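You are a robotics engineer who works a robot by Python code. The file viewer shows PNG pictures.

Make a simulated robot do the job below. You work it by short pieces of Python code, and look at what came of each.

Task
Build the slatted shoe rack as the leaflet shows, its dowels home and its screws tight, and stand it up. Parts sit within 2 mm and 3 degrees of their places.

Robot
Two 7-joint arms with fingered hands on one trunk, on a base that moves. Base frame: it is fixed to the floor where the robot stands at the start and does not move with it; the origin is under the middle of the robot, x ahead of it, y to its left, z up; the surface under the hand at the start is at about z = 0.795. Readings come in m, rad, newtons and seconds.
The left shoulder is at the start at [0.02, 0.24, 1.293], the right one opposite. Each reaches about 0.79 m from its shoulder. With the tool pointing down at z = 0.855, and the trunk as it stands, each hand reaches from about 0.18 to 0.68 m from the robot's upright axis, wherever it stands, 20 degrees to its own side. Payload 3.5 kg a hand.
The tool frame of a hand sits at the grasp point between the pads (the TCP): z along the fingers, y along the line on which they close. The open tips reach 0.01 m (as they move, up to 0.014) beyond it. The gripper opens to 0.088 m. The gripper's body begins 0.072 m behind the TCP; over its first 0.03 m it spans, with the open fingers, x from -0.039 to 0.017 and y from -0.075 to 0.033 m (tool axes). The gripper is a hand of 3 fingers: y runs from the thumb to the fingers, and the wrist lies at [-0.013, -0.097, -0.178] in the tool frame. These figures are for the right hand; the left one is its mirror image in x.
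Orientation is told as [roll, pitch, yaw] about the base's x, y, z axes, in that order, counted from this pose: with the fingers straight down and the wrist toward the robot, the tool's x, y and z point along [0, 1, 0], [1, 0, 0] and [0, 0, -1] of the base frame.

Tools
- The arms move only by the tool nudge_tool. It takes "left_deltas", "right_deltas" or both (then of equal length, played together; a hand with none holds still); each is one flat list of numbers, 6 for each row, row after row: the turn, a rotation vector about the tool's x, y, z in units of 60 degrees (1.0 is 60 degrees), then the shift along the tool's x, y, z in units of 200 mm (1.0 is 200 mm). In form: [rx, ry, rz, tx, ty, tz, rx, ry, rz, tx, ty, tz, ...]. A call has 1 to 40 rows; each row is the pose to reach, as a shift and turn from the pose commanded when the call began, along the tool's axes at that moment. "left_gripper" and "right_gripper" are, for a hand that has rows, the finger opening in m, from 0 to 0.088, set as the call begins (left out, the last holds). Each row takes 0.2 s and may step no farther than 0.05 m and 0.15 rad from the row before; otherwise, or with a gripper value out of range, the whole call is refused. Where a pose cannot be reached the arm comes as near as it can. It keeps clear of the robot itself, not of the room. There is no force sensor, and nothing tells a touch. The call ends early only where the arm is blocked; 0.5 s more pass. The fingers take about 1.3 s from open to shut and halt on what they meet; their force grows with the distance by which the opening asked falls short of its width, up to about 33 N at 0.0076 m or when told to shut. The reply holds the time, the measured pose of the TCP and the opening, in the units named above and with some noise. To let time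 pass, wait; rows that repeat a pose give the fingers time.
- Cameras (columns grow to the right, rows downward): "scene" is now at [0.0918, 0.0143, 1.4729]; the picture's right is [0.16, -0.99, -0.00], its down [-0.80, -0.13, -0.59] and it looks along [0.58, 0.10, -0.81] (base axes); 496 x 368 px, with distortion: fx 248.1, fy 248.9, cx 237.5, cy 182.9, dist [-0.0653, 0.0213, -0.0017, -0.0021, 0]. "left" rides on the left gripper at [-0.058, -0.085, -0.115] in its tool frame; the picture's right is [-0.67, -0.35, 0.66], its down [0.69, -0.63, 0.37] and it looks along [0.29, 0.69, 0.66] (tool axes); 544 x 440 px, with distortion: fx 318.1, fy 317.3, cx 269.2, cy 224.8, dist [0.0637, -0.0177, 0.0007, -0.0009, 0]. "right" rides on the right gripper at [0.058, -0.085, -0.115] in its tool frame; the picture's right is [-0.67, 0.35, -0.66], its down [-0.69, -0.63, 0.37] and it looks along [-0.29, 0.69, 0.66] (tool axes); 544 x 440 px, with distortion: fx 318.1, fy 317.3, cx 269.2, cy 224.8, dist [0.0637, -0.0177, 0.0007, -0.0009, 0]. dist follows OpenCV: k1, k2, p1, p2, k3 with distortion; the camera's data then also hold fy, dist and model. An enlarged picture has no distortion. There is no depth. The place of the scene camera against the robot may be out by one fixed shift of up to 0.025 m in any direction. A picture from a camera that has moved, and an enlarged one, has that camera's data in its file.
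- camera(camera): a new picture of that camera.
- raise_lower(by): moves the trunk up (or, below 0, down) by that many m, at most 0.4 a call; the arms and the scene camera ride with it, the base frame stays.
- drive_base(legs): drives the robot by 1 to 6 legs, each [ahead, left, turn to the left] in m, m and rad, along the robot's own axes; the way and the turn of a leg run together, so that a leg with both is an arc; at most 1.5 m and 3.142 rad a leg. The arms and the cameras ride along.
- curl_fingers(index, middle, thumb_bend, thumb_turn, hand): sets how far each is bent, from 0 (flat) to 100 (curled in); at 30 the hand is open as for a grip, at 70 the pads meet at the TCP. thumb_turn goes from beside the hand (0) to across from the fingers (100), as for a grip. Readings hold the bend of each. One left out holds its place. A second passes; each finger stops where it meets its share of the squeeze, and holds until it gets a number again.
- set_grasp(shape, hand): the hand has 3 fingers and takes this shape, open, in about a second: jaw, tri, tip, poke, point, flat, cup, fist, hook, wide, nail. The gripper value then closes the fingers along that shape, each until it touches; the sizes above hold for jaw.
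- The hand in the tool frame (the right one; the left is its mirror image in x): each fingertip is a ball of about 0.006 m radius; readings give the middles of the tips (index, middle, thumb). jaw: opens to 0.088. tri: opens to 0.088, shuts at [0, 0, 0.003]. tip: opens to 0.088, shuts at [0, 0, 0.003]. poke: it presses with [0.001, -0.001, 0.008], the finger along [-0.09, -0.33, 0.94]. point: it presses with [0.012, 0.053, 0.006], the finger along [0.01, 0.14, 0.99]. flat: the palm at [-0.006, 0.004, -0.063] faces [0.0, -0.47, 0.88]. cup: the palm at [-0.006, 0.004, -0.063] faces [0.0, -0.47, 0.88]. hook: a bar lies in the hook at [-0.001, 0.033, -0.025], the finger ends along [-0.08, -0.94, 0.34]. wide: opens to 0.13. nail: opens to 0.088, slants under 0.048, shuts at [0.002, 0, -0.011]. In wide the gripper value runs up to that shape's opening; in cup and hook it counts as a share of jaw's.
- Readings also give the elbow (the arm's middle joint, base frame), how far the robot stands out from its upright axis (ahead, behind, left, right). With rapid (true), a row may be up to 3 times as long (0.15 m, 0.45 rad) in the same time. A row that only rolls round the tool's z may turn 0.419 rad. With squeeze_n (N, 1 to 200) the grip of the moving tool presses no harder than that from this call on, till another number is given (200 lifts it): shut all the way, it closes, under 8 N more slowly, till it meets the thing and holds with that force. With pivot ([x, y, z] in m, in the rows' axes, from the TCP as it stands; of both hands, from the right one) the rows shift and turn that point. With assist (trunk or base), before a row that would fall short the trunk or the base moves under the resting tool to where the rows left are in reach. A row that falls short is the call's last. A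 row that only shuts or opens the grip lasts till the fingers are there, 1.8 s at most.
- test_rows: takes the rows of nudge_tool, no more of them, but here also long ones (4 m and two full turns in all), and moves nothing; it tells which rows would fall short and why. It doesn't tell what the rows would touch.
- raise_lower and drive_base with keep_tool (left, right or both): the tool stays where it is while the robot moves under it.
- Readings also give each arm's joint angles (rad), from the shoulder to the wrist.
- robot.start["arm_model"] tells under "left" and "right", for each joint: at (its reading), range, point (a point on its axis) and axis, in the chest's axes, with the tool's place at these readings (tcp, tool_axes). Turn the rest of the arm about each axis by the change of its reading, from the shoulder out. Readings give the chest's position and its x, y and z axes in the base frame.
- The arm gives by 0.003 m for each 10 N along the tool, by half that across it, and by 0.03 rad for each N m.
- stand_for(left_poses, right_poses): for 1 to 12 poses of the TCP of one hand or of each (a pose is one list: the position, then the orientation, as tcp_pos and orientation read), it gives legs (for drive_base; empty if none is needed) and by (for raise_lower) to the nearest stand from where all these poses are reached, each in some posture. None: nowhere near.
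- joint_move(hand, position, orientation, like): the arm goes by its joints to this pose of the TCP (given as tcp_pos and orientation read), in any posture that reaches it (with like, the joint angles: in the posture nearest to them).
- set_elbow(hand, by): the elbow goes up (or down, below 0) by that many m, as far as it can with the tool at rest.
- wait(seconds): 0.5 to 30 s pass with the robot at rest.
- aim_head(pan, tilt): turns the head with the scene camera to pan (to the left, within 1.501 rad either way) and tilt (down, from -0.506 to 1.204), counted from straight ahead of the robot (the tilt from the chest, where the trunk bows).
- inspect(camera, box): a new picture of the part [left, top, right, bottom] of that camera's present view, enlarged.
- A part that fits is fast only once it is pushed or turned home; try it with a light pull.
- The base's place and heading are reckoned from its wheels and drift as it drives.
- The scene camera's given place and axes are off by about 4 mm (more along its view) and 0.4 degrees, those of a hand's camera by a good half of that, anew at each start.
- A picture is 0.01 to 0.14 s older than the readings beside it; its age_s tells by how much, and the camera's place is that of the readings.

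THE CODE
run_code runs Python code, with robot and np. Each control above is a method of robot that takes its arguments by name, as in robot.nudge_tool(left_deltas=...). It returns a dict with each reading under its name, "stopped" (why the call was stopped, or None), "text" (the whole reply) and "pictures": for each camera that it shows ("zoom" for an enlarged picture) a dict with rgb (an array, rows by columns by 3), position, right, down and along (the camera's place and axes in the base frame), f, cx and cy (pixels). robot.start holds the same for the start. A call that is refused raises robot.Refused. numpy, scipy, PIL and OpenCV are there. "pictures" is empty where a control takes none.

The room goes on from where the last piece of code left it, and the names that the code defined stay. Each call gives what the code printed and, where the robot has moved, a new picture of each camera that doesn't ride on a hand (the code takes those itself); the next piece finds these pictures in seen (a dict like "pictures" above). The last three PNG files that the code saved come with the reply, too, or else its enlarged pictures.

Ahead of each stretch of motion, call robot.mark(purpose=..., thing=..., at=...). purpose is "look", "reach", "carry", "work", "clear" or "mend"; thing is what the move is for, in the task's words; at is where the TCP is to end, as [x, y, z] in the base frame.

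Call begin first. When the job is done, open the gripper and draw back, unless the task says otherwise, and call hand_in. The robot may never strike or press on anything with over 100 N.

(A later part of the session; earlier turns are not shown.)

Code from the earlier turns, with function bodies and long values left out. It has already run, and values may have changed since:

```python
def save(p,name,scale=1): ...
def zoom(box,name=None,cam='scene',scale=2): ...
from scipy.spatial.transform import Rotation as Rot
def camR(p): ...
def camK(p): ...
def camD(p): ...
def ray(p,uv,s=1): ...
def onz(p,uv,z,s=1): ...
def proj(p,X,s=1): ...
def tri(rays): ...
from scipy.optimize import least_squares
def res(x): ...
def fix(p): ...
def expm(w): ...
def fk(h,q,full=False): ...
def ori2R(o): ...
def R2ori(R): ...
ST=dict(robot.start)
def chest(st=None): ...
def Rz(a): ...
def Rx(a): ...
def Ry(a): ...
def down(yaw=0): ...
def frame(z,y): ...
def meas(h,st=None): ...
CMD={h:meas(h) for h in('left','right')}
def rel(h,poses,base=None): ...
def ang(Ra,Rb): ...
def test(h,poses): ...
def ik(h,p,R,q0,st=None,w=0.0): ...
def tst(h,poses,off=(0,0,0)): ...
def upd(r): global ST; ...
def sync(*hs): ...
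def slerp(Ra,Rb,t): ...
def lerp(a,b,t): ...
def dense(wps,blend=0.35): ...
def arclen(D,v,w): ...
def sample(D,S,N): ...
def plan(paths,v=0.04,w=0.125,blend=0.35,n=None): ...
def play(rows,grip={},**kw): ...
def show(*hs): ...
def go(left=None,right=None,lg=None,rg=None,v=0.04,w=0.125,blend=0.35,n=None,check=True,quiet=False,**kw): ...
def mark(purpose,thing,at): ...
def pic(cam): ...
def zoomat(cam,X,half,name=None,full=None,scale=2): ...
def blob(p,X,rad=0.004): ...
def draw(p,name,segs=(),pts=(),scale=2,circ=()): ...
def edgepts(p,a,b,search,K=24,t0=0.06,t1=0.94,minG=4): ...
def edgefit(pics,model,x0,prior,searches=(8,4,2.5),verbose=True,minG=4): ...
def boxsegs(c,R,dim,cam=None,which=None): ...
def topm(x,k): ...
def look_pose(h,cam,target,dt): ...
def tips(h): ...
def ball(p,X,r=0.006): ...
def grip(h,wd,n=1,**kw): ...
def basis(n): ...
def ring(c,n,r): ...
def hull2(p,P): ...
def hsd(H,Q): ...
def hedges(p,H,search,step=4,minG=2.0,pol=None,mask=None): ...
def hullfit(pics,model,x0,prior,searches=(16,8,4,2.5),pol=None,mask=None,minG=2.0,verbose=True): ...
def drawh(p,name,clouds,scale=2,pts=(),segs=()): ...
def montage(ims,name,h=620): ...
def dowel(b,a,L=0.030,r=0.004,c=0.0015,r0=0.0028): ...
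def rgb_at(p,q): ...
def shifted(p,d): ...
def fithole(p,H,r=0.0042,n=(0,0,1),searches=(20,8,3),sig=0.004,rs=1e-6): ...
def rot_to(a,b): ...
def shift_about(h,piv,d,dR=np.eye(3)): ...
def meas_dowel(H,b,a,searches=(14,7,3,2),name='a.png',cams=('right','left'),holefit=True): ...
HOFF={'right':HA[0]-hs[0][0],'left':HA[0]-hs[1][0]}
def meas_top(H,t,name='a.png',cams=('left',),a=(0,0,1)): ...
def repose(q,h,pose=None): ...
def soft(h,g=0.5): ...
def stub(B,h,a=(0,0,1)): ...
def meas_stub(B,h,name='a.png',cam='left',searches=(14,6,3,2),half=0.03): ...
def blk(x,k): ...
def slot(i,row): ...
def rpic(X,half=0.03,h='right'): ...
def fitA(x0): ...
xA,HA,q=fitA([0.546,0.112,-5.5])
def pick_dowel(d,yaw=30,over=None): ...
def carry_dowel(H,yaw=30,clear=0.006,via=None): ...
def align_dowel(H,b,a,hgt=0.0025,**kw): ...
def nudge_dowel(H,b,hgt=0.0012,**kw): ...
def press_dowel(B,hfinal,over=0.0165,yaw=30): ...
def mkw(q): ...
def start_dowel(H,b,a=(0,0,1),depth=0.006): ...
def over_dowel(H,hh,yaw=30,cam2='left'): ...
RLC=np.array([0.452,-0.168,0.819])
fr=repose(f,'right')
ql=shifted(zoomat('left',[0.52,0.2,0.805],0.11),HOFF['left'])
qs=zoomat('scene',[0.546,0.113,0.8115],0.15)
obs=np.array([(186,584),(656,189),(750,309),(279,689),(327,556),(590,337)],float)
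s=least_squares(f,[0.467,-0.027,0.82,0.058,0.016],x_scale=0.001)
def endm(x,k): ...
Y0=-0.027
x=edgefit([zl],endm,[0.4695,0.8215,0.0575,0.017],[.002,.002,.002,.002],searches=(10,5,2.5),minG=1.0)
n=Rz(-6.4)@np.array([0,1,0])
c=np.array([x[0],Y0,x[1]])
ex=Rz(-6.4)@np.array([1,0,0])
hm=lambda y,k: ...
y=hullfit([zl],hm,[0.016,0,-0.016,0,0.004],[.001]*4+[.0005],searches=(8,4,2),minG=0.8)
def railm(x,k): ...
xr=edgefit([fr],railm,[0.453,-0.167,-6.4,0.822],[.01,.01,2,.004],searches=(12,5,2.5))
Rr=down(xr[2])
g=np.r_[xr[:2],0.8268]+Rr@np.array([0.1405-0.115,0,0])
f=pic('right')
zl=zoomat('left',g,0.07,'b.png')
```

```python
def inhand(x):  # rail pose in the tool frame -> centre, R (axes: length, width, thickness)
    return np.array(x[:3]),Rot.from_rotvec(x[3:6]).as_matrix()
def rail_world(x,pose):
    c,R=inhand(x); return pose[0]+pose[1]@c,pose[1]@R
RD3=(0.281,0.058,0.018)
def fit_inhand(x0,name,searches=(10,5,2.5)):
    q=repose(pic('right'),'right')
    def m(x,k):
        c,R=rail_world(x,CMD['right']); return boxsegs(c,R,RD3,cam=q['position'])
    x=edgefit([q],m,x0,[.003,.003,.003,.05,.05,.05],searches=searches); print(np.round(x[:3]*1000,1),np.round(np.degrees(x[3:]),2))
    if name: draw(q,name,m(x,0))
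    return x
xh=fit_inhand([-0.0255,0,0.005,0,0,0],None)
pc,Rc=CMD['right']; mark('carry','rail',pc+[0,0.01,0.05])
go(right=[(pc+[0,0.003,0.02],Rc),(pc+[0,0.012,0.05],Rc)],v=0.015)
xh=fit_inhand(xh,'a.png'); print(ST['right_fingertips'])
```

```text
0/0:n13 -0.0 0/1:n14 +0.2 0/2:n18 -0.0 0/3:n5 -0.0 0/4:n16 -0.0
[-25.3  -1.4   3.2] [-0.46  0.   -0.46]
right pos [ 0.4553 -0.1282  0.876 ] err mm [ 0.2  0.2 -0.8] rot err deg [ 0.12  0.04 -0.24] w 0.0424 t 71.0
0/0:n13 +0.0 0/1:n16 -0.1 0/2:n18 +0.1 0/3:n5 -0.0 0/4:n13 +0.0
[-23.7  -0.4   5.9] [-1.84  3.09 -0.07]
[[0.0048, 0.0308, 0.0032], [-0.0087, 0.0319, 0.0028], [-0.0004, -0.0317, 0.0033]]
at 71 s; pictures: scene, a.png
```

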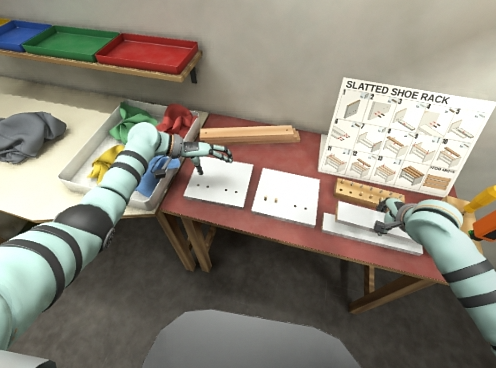

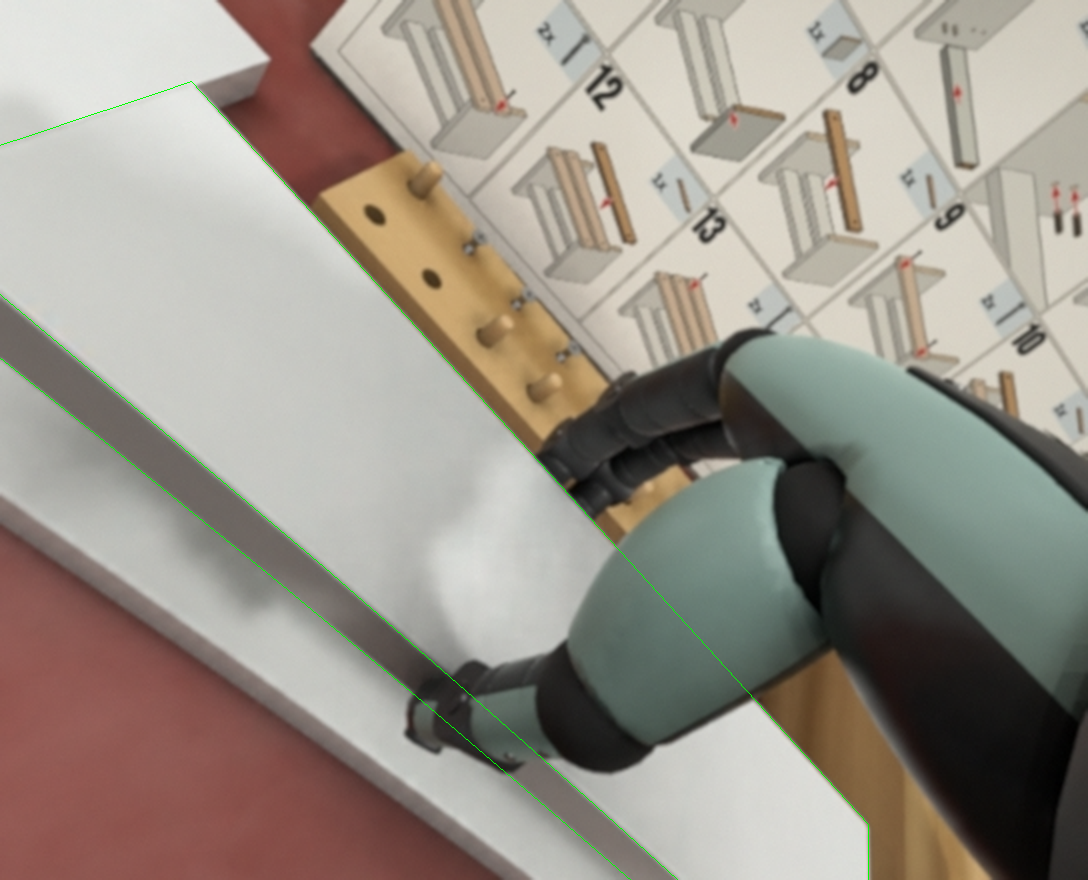

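```python
def rail_pose(xh,bottom,yaw):
    """TCP pose that stands the held rail upright with the middle of its lower end at bottom"""
    c,Rh=inhand(xh); Rw=Rz(yaw)@frame([1,0,0],[0,1,0]); R=Rw@Rh.T
    return np.array(bottom)+[0,0,0.1405]-R@c,R
mid1=(HA[0]+HA[1])/2
tp=rail_pose(xh,mid1+np.array([0.001,-0.002,0.018+0.012]),-5.75)
pc,Rc=CMD['right']; mark('carry','rail',tp[0])
go(right=[(np.array([0.465,-0.07,0.95]),slerp(Rc,tp[1],0.25)),(np.array([0.50,0.10,0.99]),slerp(Rc,tp[1],0.9)),tp],blend=0.5); soft('right')
xh=fit_inhand(xh,'a.png',searches=(16,8,4,2.5)); zl=zoomat('left',mid1+[0,0,0.04],0.09,'b.png')
```

```text
right pos [0.5128 0.16   0.9571] err mm [ 1.6 -1.9 -0.9] rot err deg [0.02 0.21 0.04] w 0.0426 t 75.9
0/0:n13 -0.2 0/1:n11 -0.1 0/2:n18 +0.2 0/3:n4 -0.2 0/4:n16 +0.1
[-24.   -0.7   4.4] [-0.8   0.61  0.07]
at 76 s; pictures: scene, a.png, b.png
```

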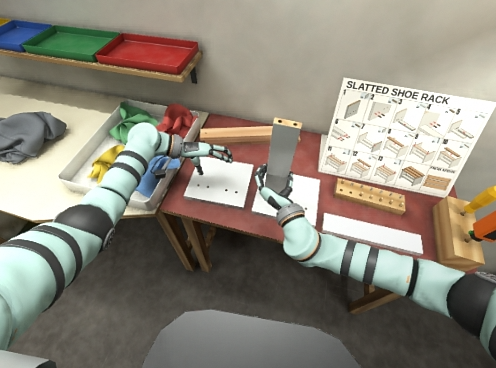

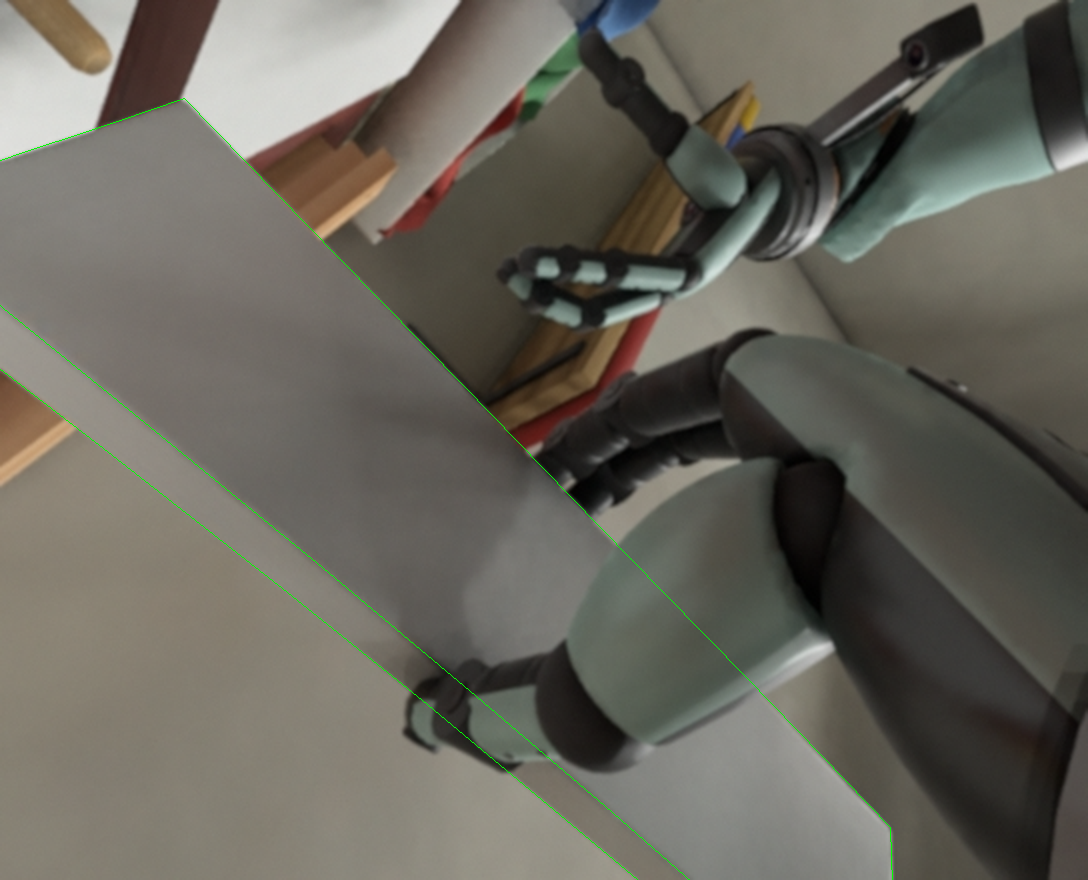

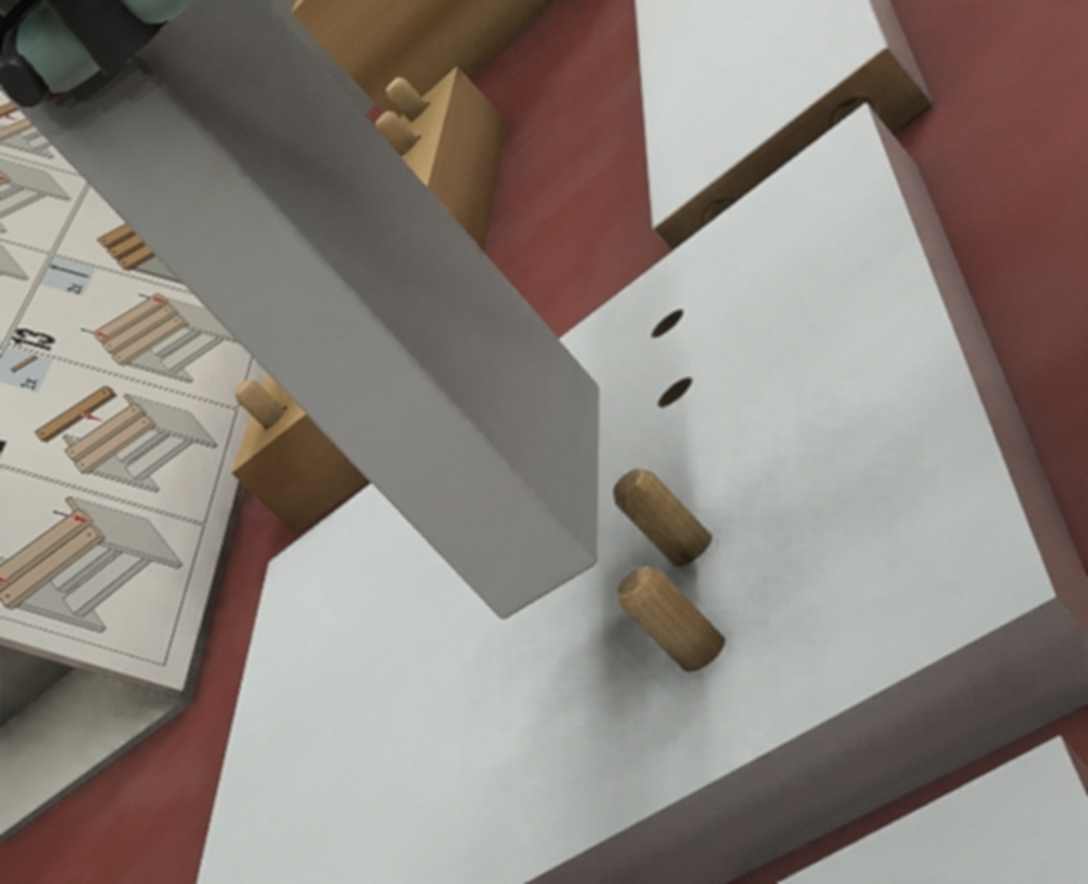

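```python
def register(q,clouds,searches=(24,12,5,2.5),mask=None,sig=0.003):
    C=camR(q); m=lambda x,k:[P-C[:,:2]@x for P in clouds]
    x=hullfit([q],m,[0,0],[sig,sig],searches=searches,mask=mask); d=C[:,:2]@x; print('  camera shift mm',np.round(d*1000,2))
    return shifted(q,d),d
def woodmask(q,f=0.2):
    def mk(k,u,n):
        i=rgb_at(q,u-2.5*n);o=rgb_at(q,u+3*n); return i[0]-i[2]>f*i[0] and abs(o[0]-o[2])<0.15*o[0]
    return mk
def rail_model(x,yaw):
    Rw=Rot.from_rotvec(x[3:6]).as_matrix()@Rz(yaw)@frame([1,0,0],[0,1,0]); return x[:3]-Rw[:,0]*0.1405,Rw
def meas_rail(Hs,yaw,xh,searches=(16,8,4,2.5)):
    mid=(Hs[0]+Hs[1])/2
    ql=shifted(zoomat('left',mid+[0,0,0.025],0.055),HOFF['left']); ql,d=register(ql,[stub(H,0.0181) for H in Hs],mask=woodmask(ql))
    qr=repose(zoomat('right',Hs[0]+[0,0,0.028],0.035),'right'); qr=shifted(qr,HOFF.get('rr',0)); qr,d=register(qr,[stub(Hs[0],0.0181)],mask=woodmask(qr),searches=(40,20,10,5,2.5)); HOFF['rr']=HOFF.get('rr',0)+d
    qf=shifted(repose(pic('right'),'right'),HOFF['rr'])
    c,Rw=rail_world(xh,CMD['right']); c=c+HOFF['rr']
    x0=np.r_[c+Rw[:,0]*0.1405,Rot.from_matrix(Rw@(Rz(yaw)@frame([1,0,0],[0,1,0])).T).as_rotvec()]
    pics=[ql,qr,qf]
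    def m(x,k):
        c,R=rail_model(x,yaw); S=boxsegs(c,R,RD3,cam=pics[k]['position'])
        if k<2:
            c2=x[:3]-R[:,0]*0.025; S=boxsegs(c2,R,(0.05,0.058,0.018),cam=pics[k]['position'],which=lambda ax,m:m[0]>=0)
        return S
    x=edgefit(pics,m,x0,[.002,.002,.002,.01,.01,.01],searches=searches,minG=1.5)
    print('lower end - dowel tops mm',np.round((x[:3]-mid-[0,0,0.0181])*1000,2),'rot deg',np.round(np.degrees(x[3:]),2))
    c,R=rail_model(x,yaw); hc=[ring(x[:3]+R[:,1]*s,R[:,0],0.004) for s in(0.016,-0.016)]
    montage([drawh(q,None,[stub(H,0.0181) for H in Hs]+hc,segs=m(x,k),scale=1.5) for k,q in enumerate(pics[:2])],'a.png',h=660)
    return x
HOFF['rr']=np.array([-0.001,0.002,0.0])
xw=meas_rail(HA[:2],-5.75,xh)
```

```text
inliers [[(65, 65), (61, 61)]]
  camera shift mm [1.59 1.1  0.11]
  inliers [[(1, 1)]]
  camera shift mm [-0.  0.  0.]
0/0:n18 +0.2 0/1:n24 -0.4 0/2:n24 +1.8 0/3:n15 -1.9 0/4:n3 +0.5 1/2:n22 -0.1 1/3:n17 -0.4 2/0:n14 +0.3 2/1:n16 +0.4 2/2:n19 +0.0 2/3:n5 -0.4 2/4:n16 +0.3
lower end - dowel tops mm [ 5.95 -0.79 11.51] rot deg [ 0.   -2.52 -0.97]
at 76 s; pictures: a.png
```

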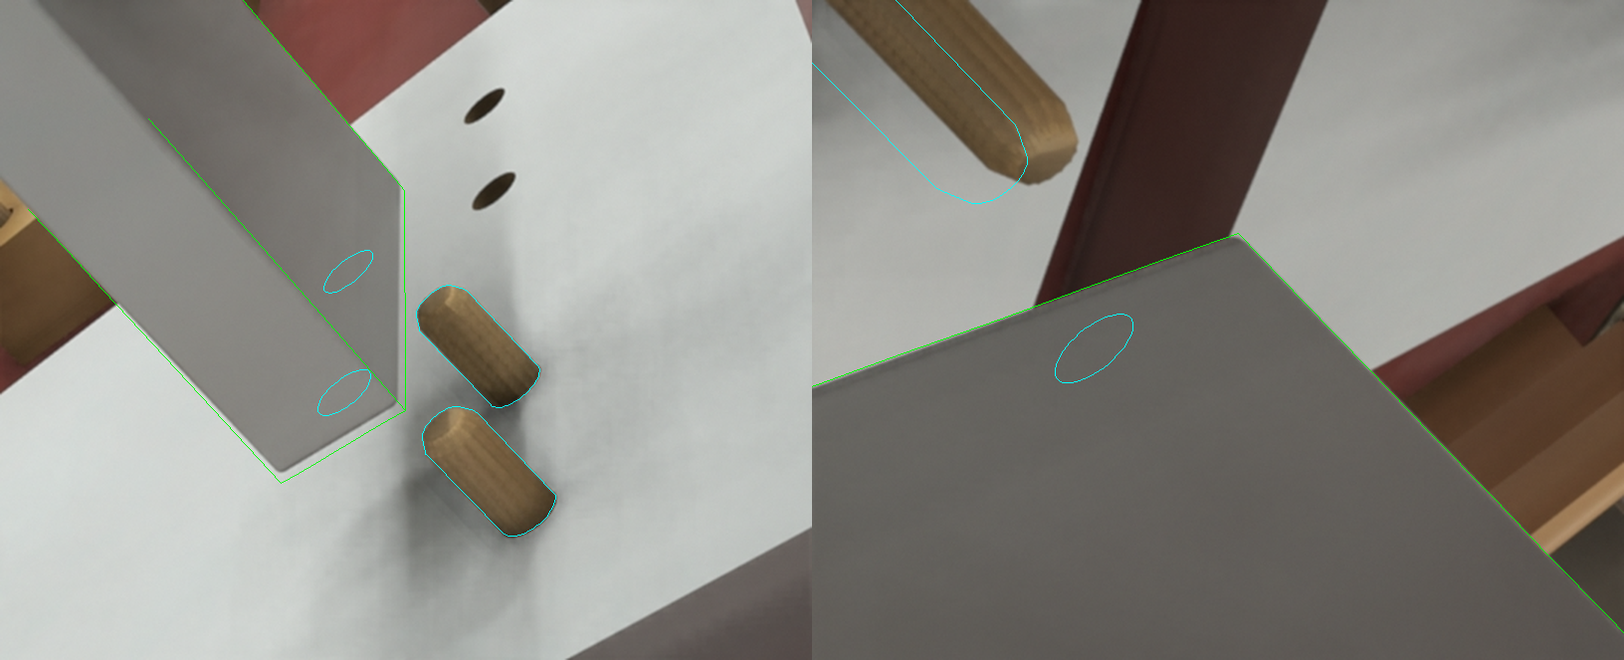

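```python
qr=shifted(repose(zoomat('right',HA[0]+[0,0,0.028],0.035),'right'),HOFF['rr'])
o,d=ray(qr,(1056-812,159),1.5); T=HA[0]+[0,0,0.0181]; dd=T-(o+d*((T-o)@d)); print(dd); HOFF['rr']=HOFF['rr']+dd
def woodmask(q,f=0.2):
    def mk(k,u,n):
        i=rgb_at(q,u-3.5*n);o=rgb_at(q,u+5*n); return i[0]-i[2]>f*i[0] and abs(o[0]-o[2])<0.15*o[0]
    return mk
def meas_rail(Hs,yaw,xh,searches=(16,8,4,2.5),rs=(14,7,3)):
    mid=(Hs[0]+Hs[1])/2
    ql=shifted(zoomat('left',mid+[0,0,0.025],0.055),HOFF['left']); ql.pop('_g',0); ql,d=register(ql,[stub(H,0.0181) for H in Hs],mask=woodmask(ql))
    qr=repose(zoomat('right',Hs[0]+[0,0,0.028],0.035),'right'); qr=shifted(qr,HOFF.get('rr',0)); qr,d=register(qr,[stub(Hs[0],0.0181)],mask=woodmask(qr),searches=rs); HOFF['rr']=HOFF.get('rr',0)+d
    qf=shifted(repose(pic('right'),'right'),HOFF['rr'])
    c,Rw=rail_world(xh,CMD['right']); c=c+HOFF['rr']
    x0=np.r_[c+Rw[:,0]*0.1405,Rot.from_matrix(Rw@(Rz(yaw)@frame([1,0,0],[0,1,0])).T).as_rotvec()]
    pics=[ql,qr,qf]
    def m(x,k):
        c,R=rail_model(x,yaw); S=boxsegs(c,R,RD3,cam=pics[k]['position'])
        if k<2:
            c2=x[:3]-R[:,0]*0.025; S=boxsegs(c2,R,(0.05,0.058,0.018),cam=pics[k]['position'],which=lambda ax,m:m[0]>=0)
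        return S
    x=edgefit(pics,m,x0,[.002,.002,.002,.01,.01,.01],searches=searches,minG=1.5)
    print('lower end - dowel tops mm',np.round((x[:3]-mid-[0,0,0.0181])*1000,2),'rot deg',np.round(np.degrees(x[3:]),2))
    c,R=rail_model(x,yaw); hc=[ring(x[:3]+R[:,1]*s,R[:,0],0.004) for s in(0.016,-0.016)]
    montage([drawh(q,None,[stub(H,0.0181) for H in Hs]+hc,segs=m(x,k),scale=1.5) for k,q in enumerate(pics[:2])],'a.png',h=660)
    return x
xw=meas_rail(HA[:2],-5.75,xh); print(HOFF)
```

```text
[ 0.0021 -0.0039 -0.0014]
  inliers [[(65, 65), (61, 61)]]
  camera shift mm [1.59 1.1  0.11]
  inliers [[(88, 88)]]
  camera shift mm [-0.4   0.24  0.47]
0/0:n17 +0.3 0/1:n24 -0.2 0/2:n24 +1.2 0/3:n24 -0.2 0/4:n24 +0.3 1/2:n22 +0.0 1/3:n17 -0.2 2/0:n14 -0.1 2/1:n16 +0.3 2/2:n18 +0.2 2/3:n5 -0.3 2/4:n16 +0.5
lower end - dowel tops mm [ 6.82 -4.97 10.95] rot deg [-0.15 -2.36 -1.46]
{'right': array([-0.0003,  0.0021,  0.    ]), 'left': array([-0.0025,  0.0008,  0.    ]), 'rr': array([ 0.0007, -0.0017, -0.0009])}
at 76 s; pictures: a.png
```

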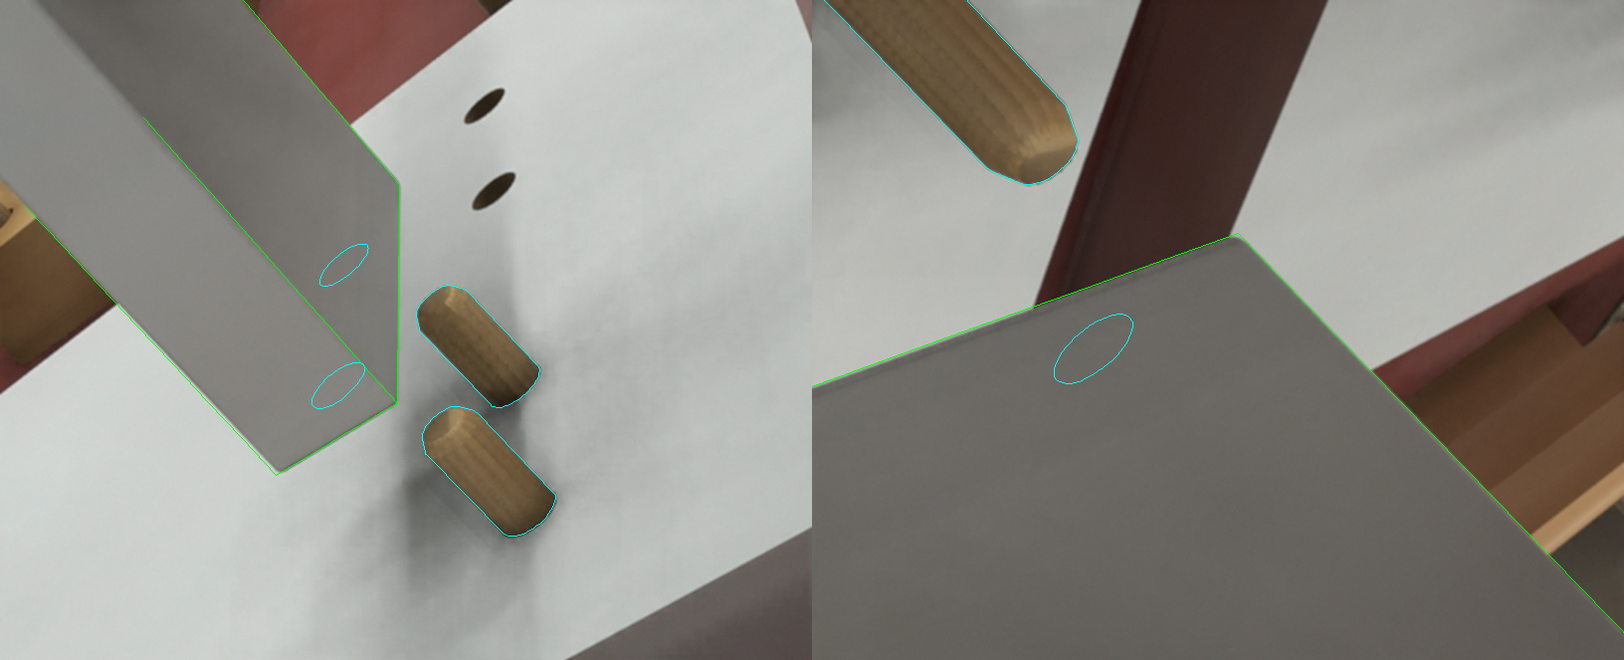

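```python
def rail_move(xw,Hs,hgt,n=3):
    mid=(Hs[0]+Hs[1])/2+[0,0,0.0181+hgt]
    go(right=[shift_about('right',xw[:3]-HOFF['rr'],mid-xw[:3],Rot.from_rotvec(-xw[3:]).as_matrix())],n=n)
rail_move(xw,HA[:2],0.004,n=4)
xh=fit_inhand(xh,None,searches=(6,3))
xw=meas_rail(HA[:2],-5.75,xh,rs=(20,10,5,2.5))
```

```text
right pos [0.5099 0.1641 0.9518] err mm [-0.  -1.3  1. ] rot err deg [-0.14 -0.35 -0.3 ] w 0.0426 t 76.9
0/0:n13 -0.0 0/1:n12 -0.2 0/2:n18 +0.2 0/3:n4 -0.1 0/4:n16 -0.0
[-23.5  -0.6   4.9] [-1.65  0.64  0.22]
  inliers [[(48, 49), (26, 28)]]
  camera shift mm [1.53 1.05 0.15]
  inliers [[(110, 115)]]
  camera shift mm [ 0.19 -0.54  0.68]
0/0:n19 +0.2 0/1:n24 -0.5 0/2:n24 +1.2 0/3:n24 +0.3 0/4:n24 +1.4 1/2:n21 -0.0 1/3:n17 -0.7 2/0:n13 +0.2 2/1:n14 +0.2 2/2:n19 +0.2 2/3:n5 -0.0 2/4:n16 +0.3
lower end - dowel tops mm [-0.29 -0.46  4.55] rot deg [ 0.11  0.13 -0.28]
at 77 s; pictures: scene, a.png
```

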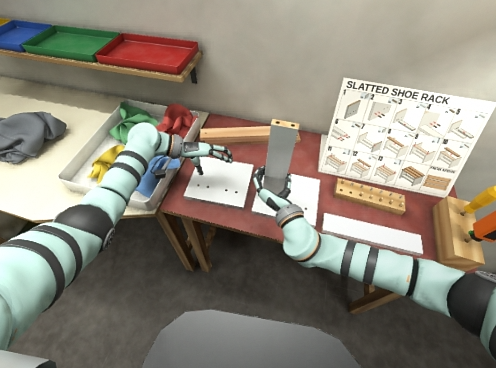

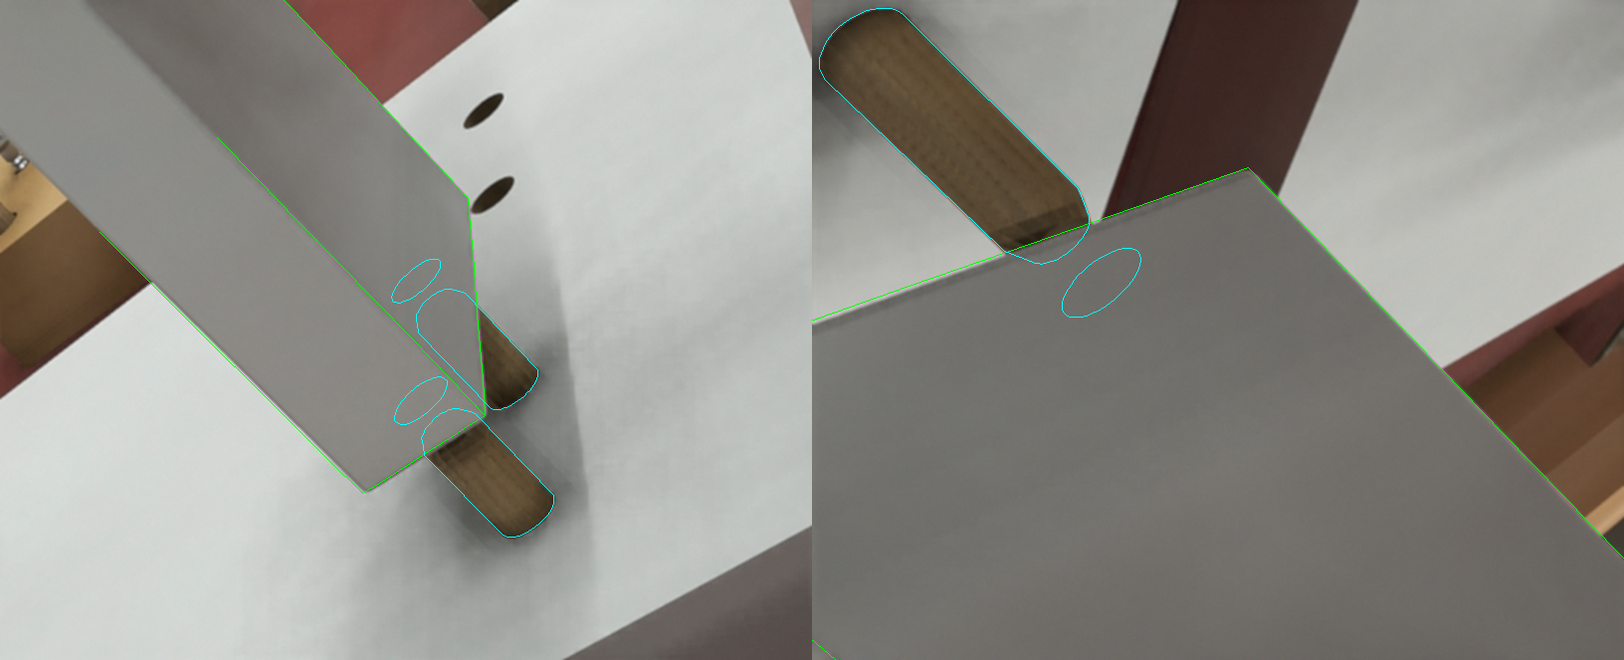

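```python
def rail_down(xw,Hs,depth):
    mid=(Hs[0]+Hs[1])/2+[0,0,0.0181]; d=mid-xw[:3]
    pc,Rc=shift_about('right',xw[:3]-HOFF['rr'],[d[0],d[1],0],Rot.from_rotvec(-xw[3:]).as_matrix())
    mark('work','rail',pc+[0,0,d[2]-depth])
    zs=[d[2]*0.3,d[2]*0.7]+list(np.arange(d[2],d[2]-depth-1e-6,-0.002))
    play({'right':[(pc+[0,0,z],Rc) for z in zs]}); show('right')
rail_down(xw,HA[:2],0.006)
xh=fit_inhand(xh,None,searches=(6,3))
xw=meas_rail(HA[:2],-5.75,xh,rs=(30,14,7,3))
```

```text
right pos [0.5108 0.1654 0.9432] err mm [ 0.8 -0.7  2.9] rot err deg [ 0.14 -0.3  -0.  ] w 0.0419 t 78.4
0/0:n12 -0.0 0/1:n11 +0.0 0/2:n18 +0.2 0/3:n5 -0.0 0/4:n16 +0.1
[-25.6  -0.6   4.2] [-0.31  0.73 -0.57]
  inliers [[(27, 30), (11, 12)]]
  camera shift mm [2.08 1.16 0.92]
  inliers [[(75, 75)]]
  camera shift mm [-1.14  0.23  2.32]
0/0:n23 +0.0 0/1:n24 -1.4 0/2:n24 +0.0 0/3:n24 +0.0 0/4:n24 +1.6 1/2:n23 -0.0 1/3:n16 -0.2 2/0:n13 +0.4 2/1:n14 +1.0 2/2:n19 -0.2 2/3:n6 -1.7 2/4:n16 +0.3
lower end - dowel tops mm [ 0.04 -0.36 -2.57] rot deg [-0.66  0.06  0.45]
at 78 s; pictures: scene, a.png
```

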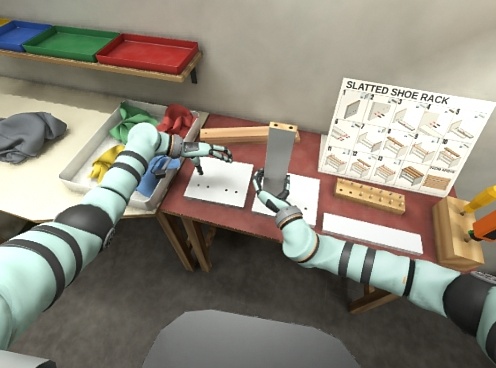

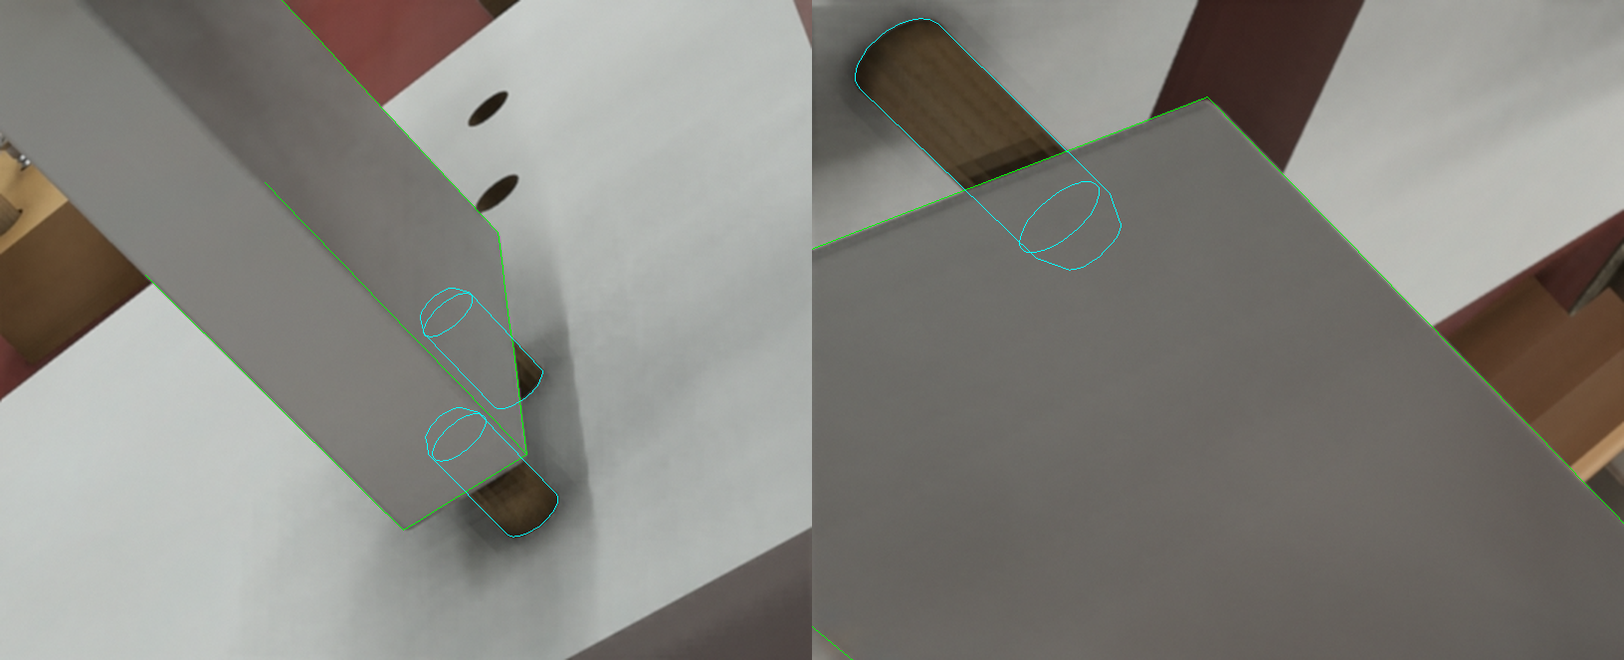

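```python
pc,Rc=CMD['right']; mark('work','rail',pc+[0,0,-0.009])
play({'right':[(pc+[0,0,z],Rc) for z in(-0.003,-0.006,-0.009)]}); show('right')
xh=fit_inhand(xh,None,searches=(14,6,3))
HOFF['rr']=HOFF['rr']+[0,0,0.002]
xw=meas_rail(HA[:2],-5.75,xh,rs=(30,14,7,3))
```

```text
right pos [0.5098 0.1654 0.9377] err mm [-0.2 -0.7  6.4] rot err deg [ 0.43 -0.85 -0.06] w 0.0417 t 79.2
0/0:n12 -0.1 0/1:n11 +0.0 0/2:n18 +0.1 0/3:n5 -0.1 0/4:n17 +0.1
[-27.9  -0.7   4.3] [-0.18  1.12 -0.86]
  inliers [[(23, 24), (8, 8)]]
  camera shift mm [1.4  0.87 0.39]
  inliers [[(42, 65)]]
  camera shift mm [-0.83 -0.66  3.47]
0/0:n24 +0.0 0/1:n24 -1.2 0/2:n24 +0.0 0/3:n24 +0.2 0/4:n24 +1.5 1/2:n24 +0.1 1/3:n15 -0.4 2/0:n14 +1.3 2/1:n15 +1.4 2/2:n19 -0.2 2/3:n5 -1.7 2/4:n17 +0.3
lower end - dowel tops mm [-0.07 -0.17 -4.67] rot deg [-0.52  0.08  0.48]
at 79 s; pictures: scene, a.png
```

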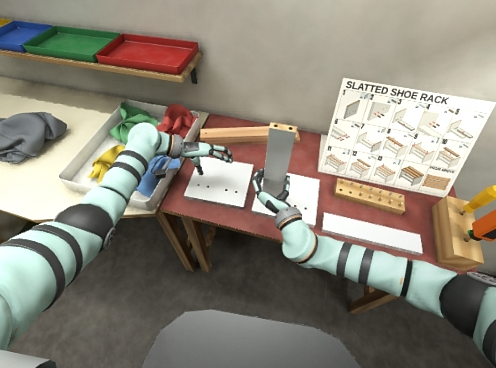

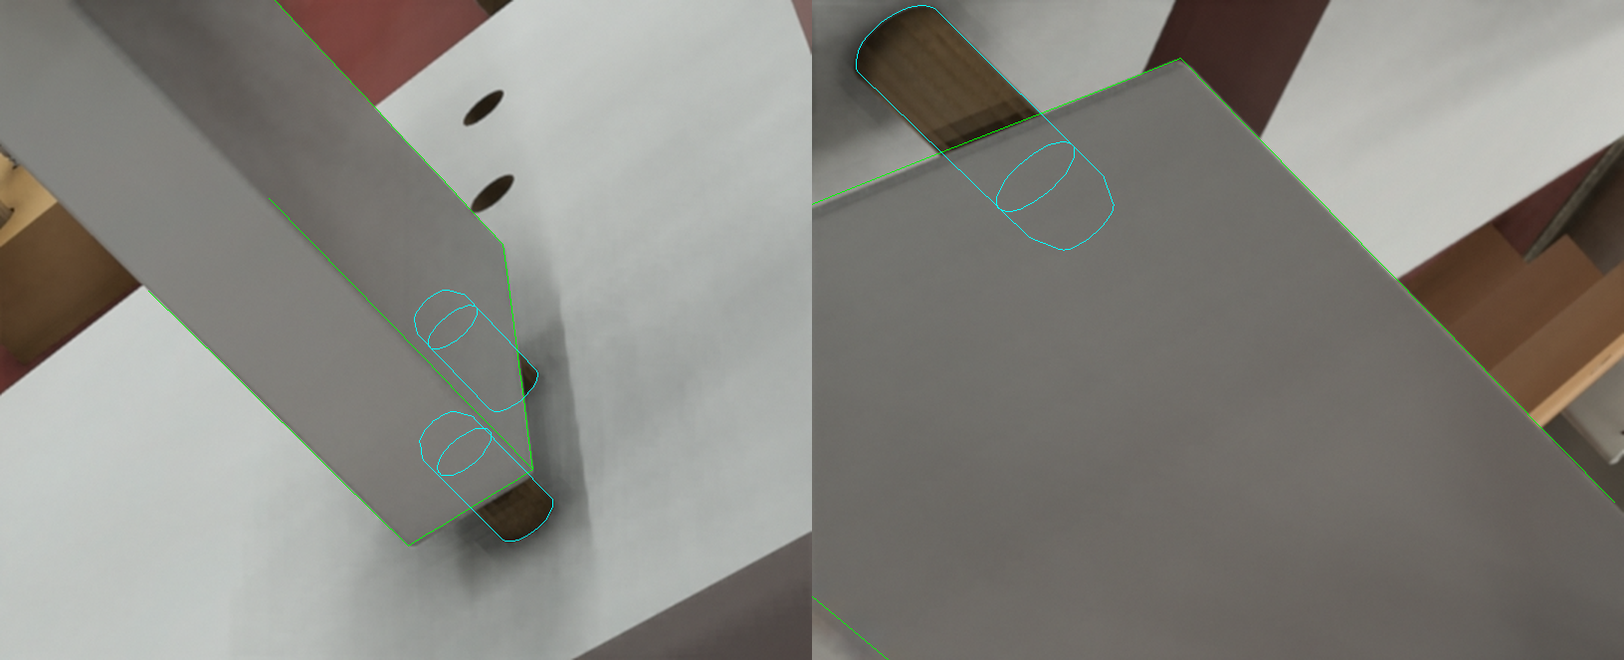

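```python
pc,Rc=CMD['right']; mark('clear','rail',pc+[0,0,0.007])
play({'right':[(pc+[0,0,z],Rc) for z in(0.004,0.007)]})
grip('right',0.085,n=1)
zl=zoomat('left',mid1+[0,0,0.06],0.11,'a.png')
top1=mid1+[0,0,0.0134+0.281]
pc,Rc=CMD['right']
for yaw in (84,50,30,-6):
    print(yaw,tst('right',[(pc+Rz(-5.75)@np.array([-0.05,0,0.01]),Rc),(top1+[-0.05,0,0.03],down(yaw)),(top1+[0,0,0.02],down(yaw)),(top1+[0,0,-0.03],down(yaw))]))
```

```text
right pos [0.5097 0.1675 0.9379] err mm [-0.3  1.4 -0.4] rot err deg [-0.07 -0.11 -0.12] w 0.0809 t 84.9
[[0.0049, 0.0472, 0.0031], [-0.0091, 0.0483, 0.0024], [0.0, -0.0498, 0.0007]] [32.0, 31.0, 35.0, 97.0]
84 every row is in reach
50 every row is in reach
30 every row is in reach
-6 every row is in reach
at 85 s; pictures: scene, a.png
```

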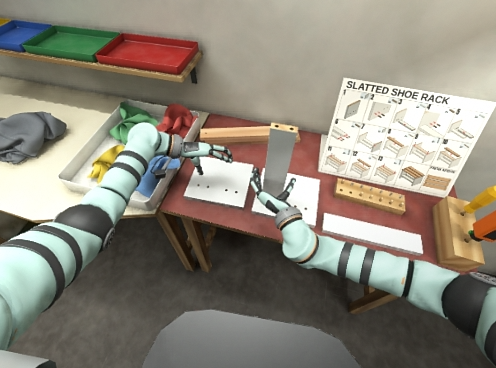

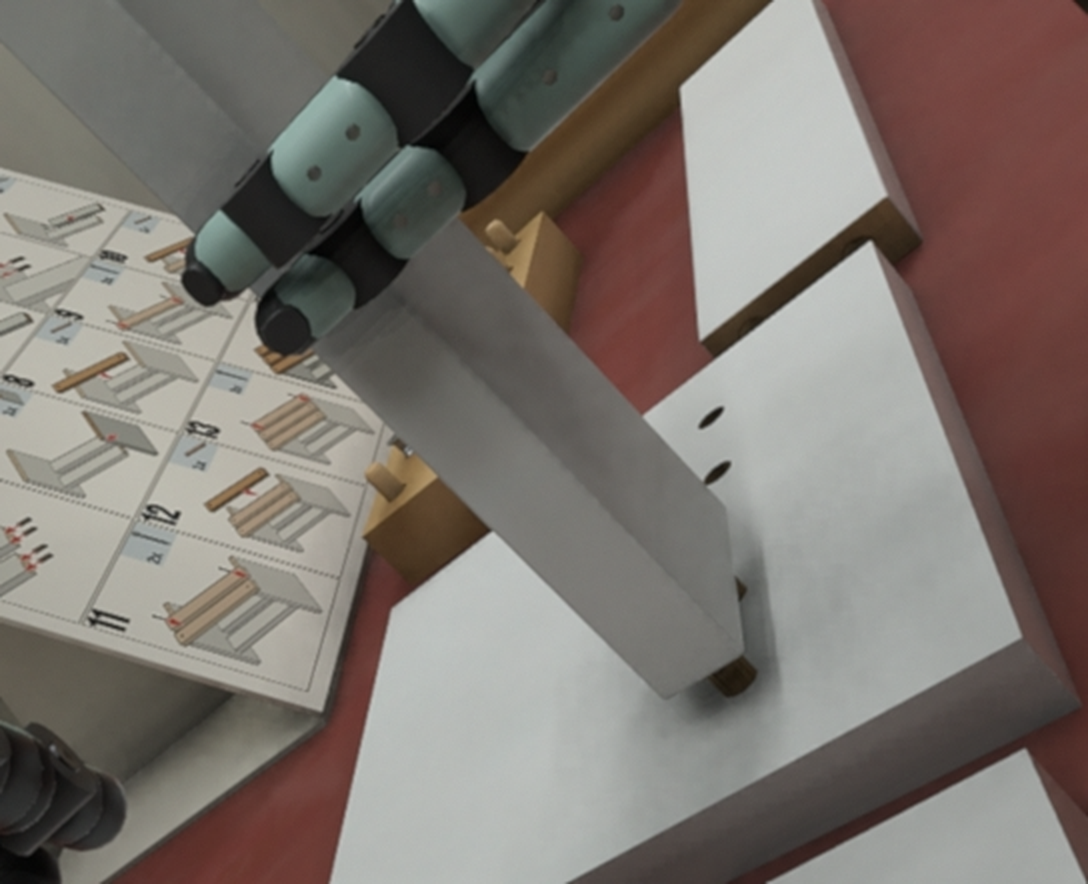

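```python
PF=np.array([-0.003,0.010,0.012]); Rq=down(-5.75)
pc,Rc=CMD['right']; tq=top1+np.array([0.0005,0,0])-Rq@PF+[0,0,0.008]
mark('reach','rail',tq)
back=Rz(-5.75)@np.array([-1,0,0])
rows=plan({'right':[(pc+back*0.055+[0,0,0.015],Rc),(np.r_[(pc+back*0.06)[:2],1.09],slerp(Rc,Rq,0.55)),(tq+back*0.035+[0,0,0.025],slerp(Rc,Rq,0.95)),(tq,Rq)]},blend=0.45)['right']
print(len(rows),tst('right',rows))
play({'right':rows[:5]}); play({'right':rows[5:]},{'right':0.008}); show('right'); soft('right')
zr=rpic(top1,0.045); zs=zoomat('scene',top1,0.05)
def topface(c,yaw): return boxsegs(np.array(c)-[0,0,0.01],Rz(yaw),(0.018,0.058,0.02),which=lambda ax,m:m[2]>0)
montage([draw(zr,None,topface(top1,-5.75),pts=[CMD['right'][0]+CMD['right'][1]@PF],scale=1.5),draw(zs,None,topface(top1,-5.75),scale=1.5)],'a.png',h=660)
```

```text
20 every row is in reach
right pos [0.5056 0.1666 1.1269] err mm [ 0.  -0.2  1. ] rot err deg [-0.02 -0.23 -0.09] w 0.0069 t 90.9
at 91 s; pictures: scene, a.png
```

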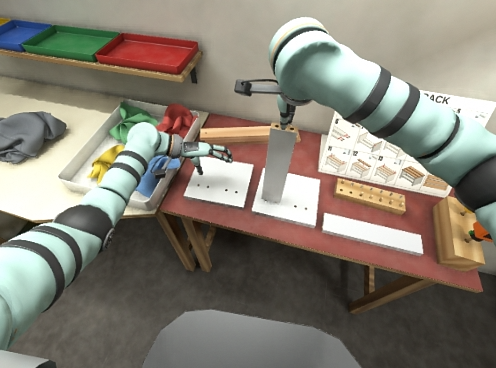

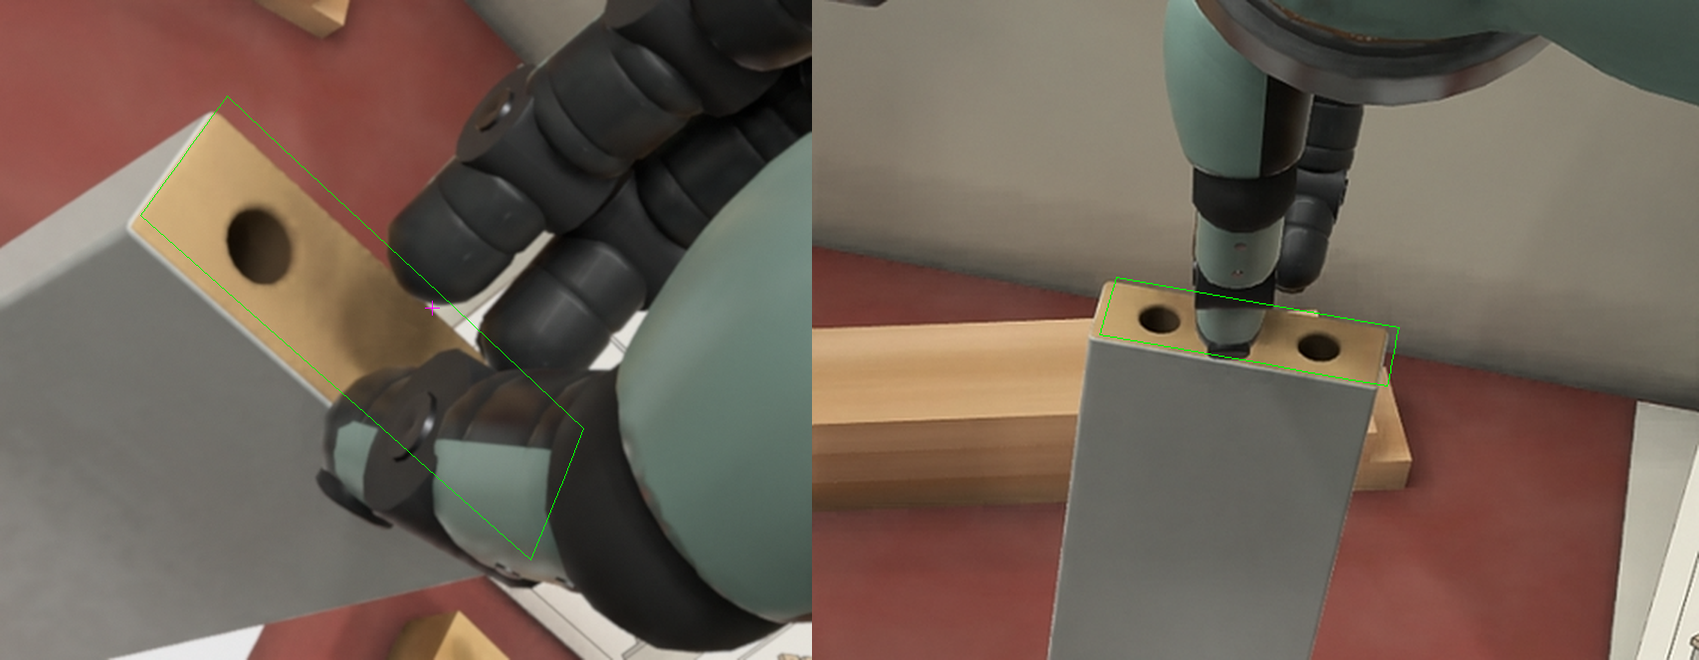

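```python
def fit_top(q,c,yaw):
    m=lambda x,k:boxsegs(x[:3]-[0,0,0.02],Rz(yaw+x[3]),(0.018,0.058,0.04),cam=q['position'],which=lambda ax,m:m[2]>=0)
    x=edgefit([q],m,np.r_[c,0],[.003,.003,.001,1],searches=(16,8,3)); return x,m(x,0)
xt,S=fit_top(zr,top1,-5.75); print(xt); draw(zr,'b.png',S,scale=1.5)
def gap(mid,yaw,g0,name='a.png',half=0.06):
    ql=shifted(zoomat('left',mid+[0,0,0.02],half),HOFF['left'])
    def m(x,k):
        R=Rz(yaw); return boxsegs(mid+[x[0],x[1],x[2]+0.025],R,(0.018,0.058,0.05),cam=ql['position'],which=lambda ax,m:m[2]<=0)
    x=edgefit([ql],m,[0,0,g0],[.002,1e-5,.005],searches=(20,8,3),minG=1.5); print('gap mm',x*1000); draw(ql,name,m(x,0),scale=1.5); return x[2]
print(gap(mid1,-5.75,0.0134))
pc,Rc=CMD['right']; t0=xt[:3]-Rc@PF; mark('work','rail',t0-[0,0,0.0134])
PZ0=t0[2]
play({'right':[(t0+[0,0,z],Rc) for z in(0.004,0.001,-0.003,-0.007,-0.011,-0.015,-0.019,-0.023)]}); show('right'); print(ST['right_fingertips'])
gp=gap(mid1,-5.75,0.006); zoomat('scene',top1,0.05,'c.png');
```

```text
0/0:n7 +1.7 0/1:n24 +0.3 0/2:n15 +0.0 0/3:n20 +0.0 0/4:n24 +0.0 0/5:n16 -0.3 0/6:n24 +0.2
[0.5136 0.1628 1.1045 1.2748]
0/0:n24 +0.0 0/1:n24 -0.2 0/2:n24 +0.3 0/3:n24 +0.0 0/4:n24 -1.7
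gap mm [-0.6506 -0.0009 11.6257]
0.011625731406237294
right pos [0.5048 0.1657 1.1091] err mm [ 0.9 -1.1 15.6] rot err deg [ 0.32 -1.41 -0.1 ] w 0.0075 t 93.0
[[0.0054, 0.0083, 0.0017], [-0.0084, 0.0087, 0.0015], [0.0003, -0.01, 0.0029]]
0/0:n24 +0.1 0/1:n24 -0.1 0/2:n24 +0.3 0/3:n24 -0.1 0/4:n24 -2.0
gap mm [-0.9371 -0.0006  7.6866]
at 93 s; pictures: scene, b.png, a.png, c.png
```

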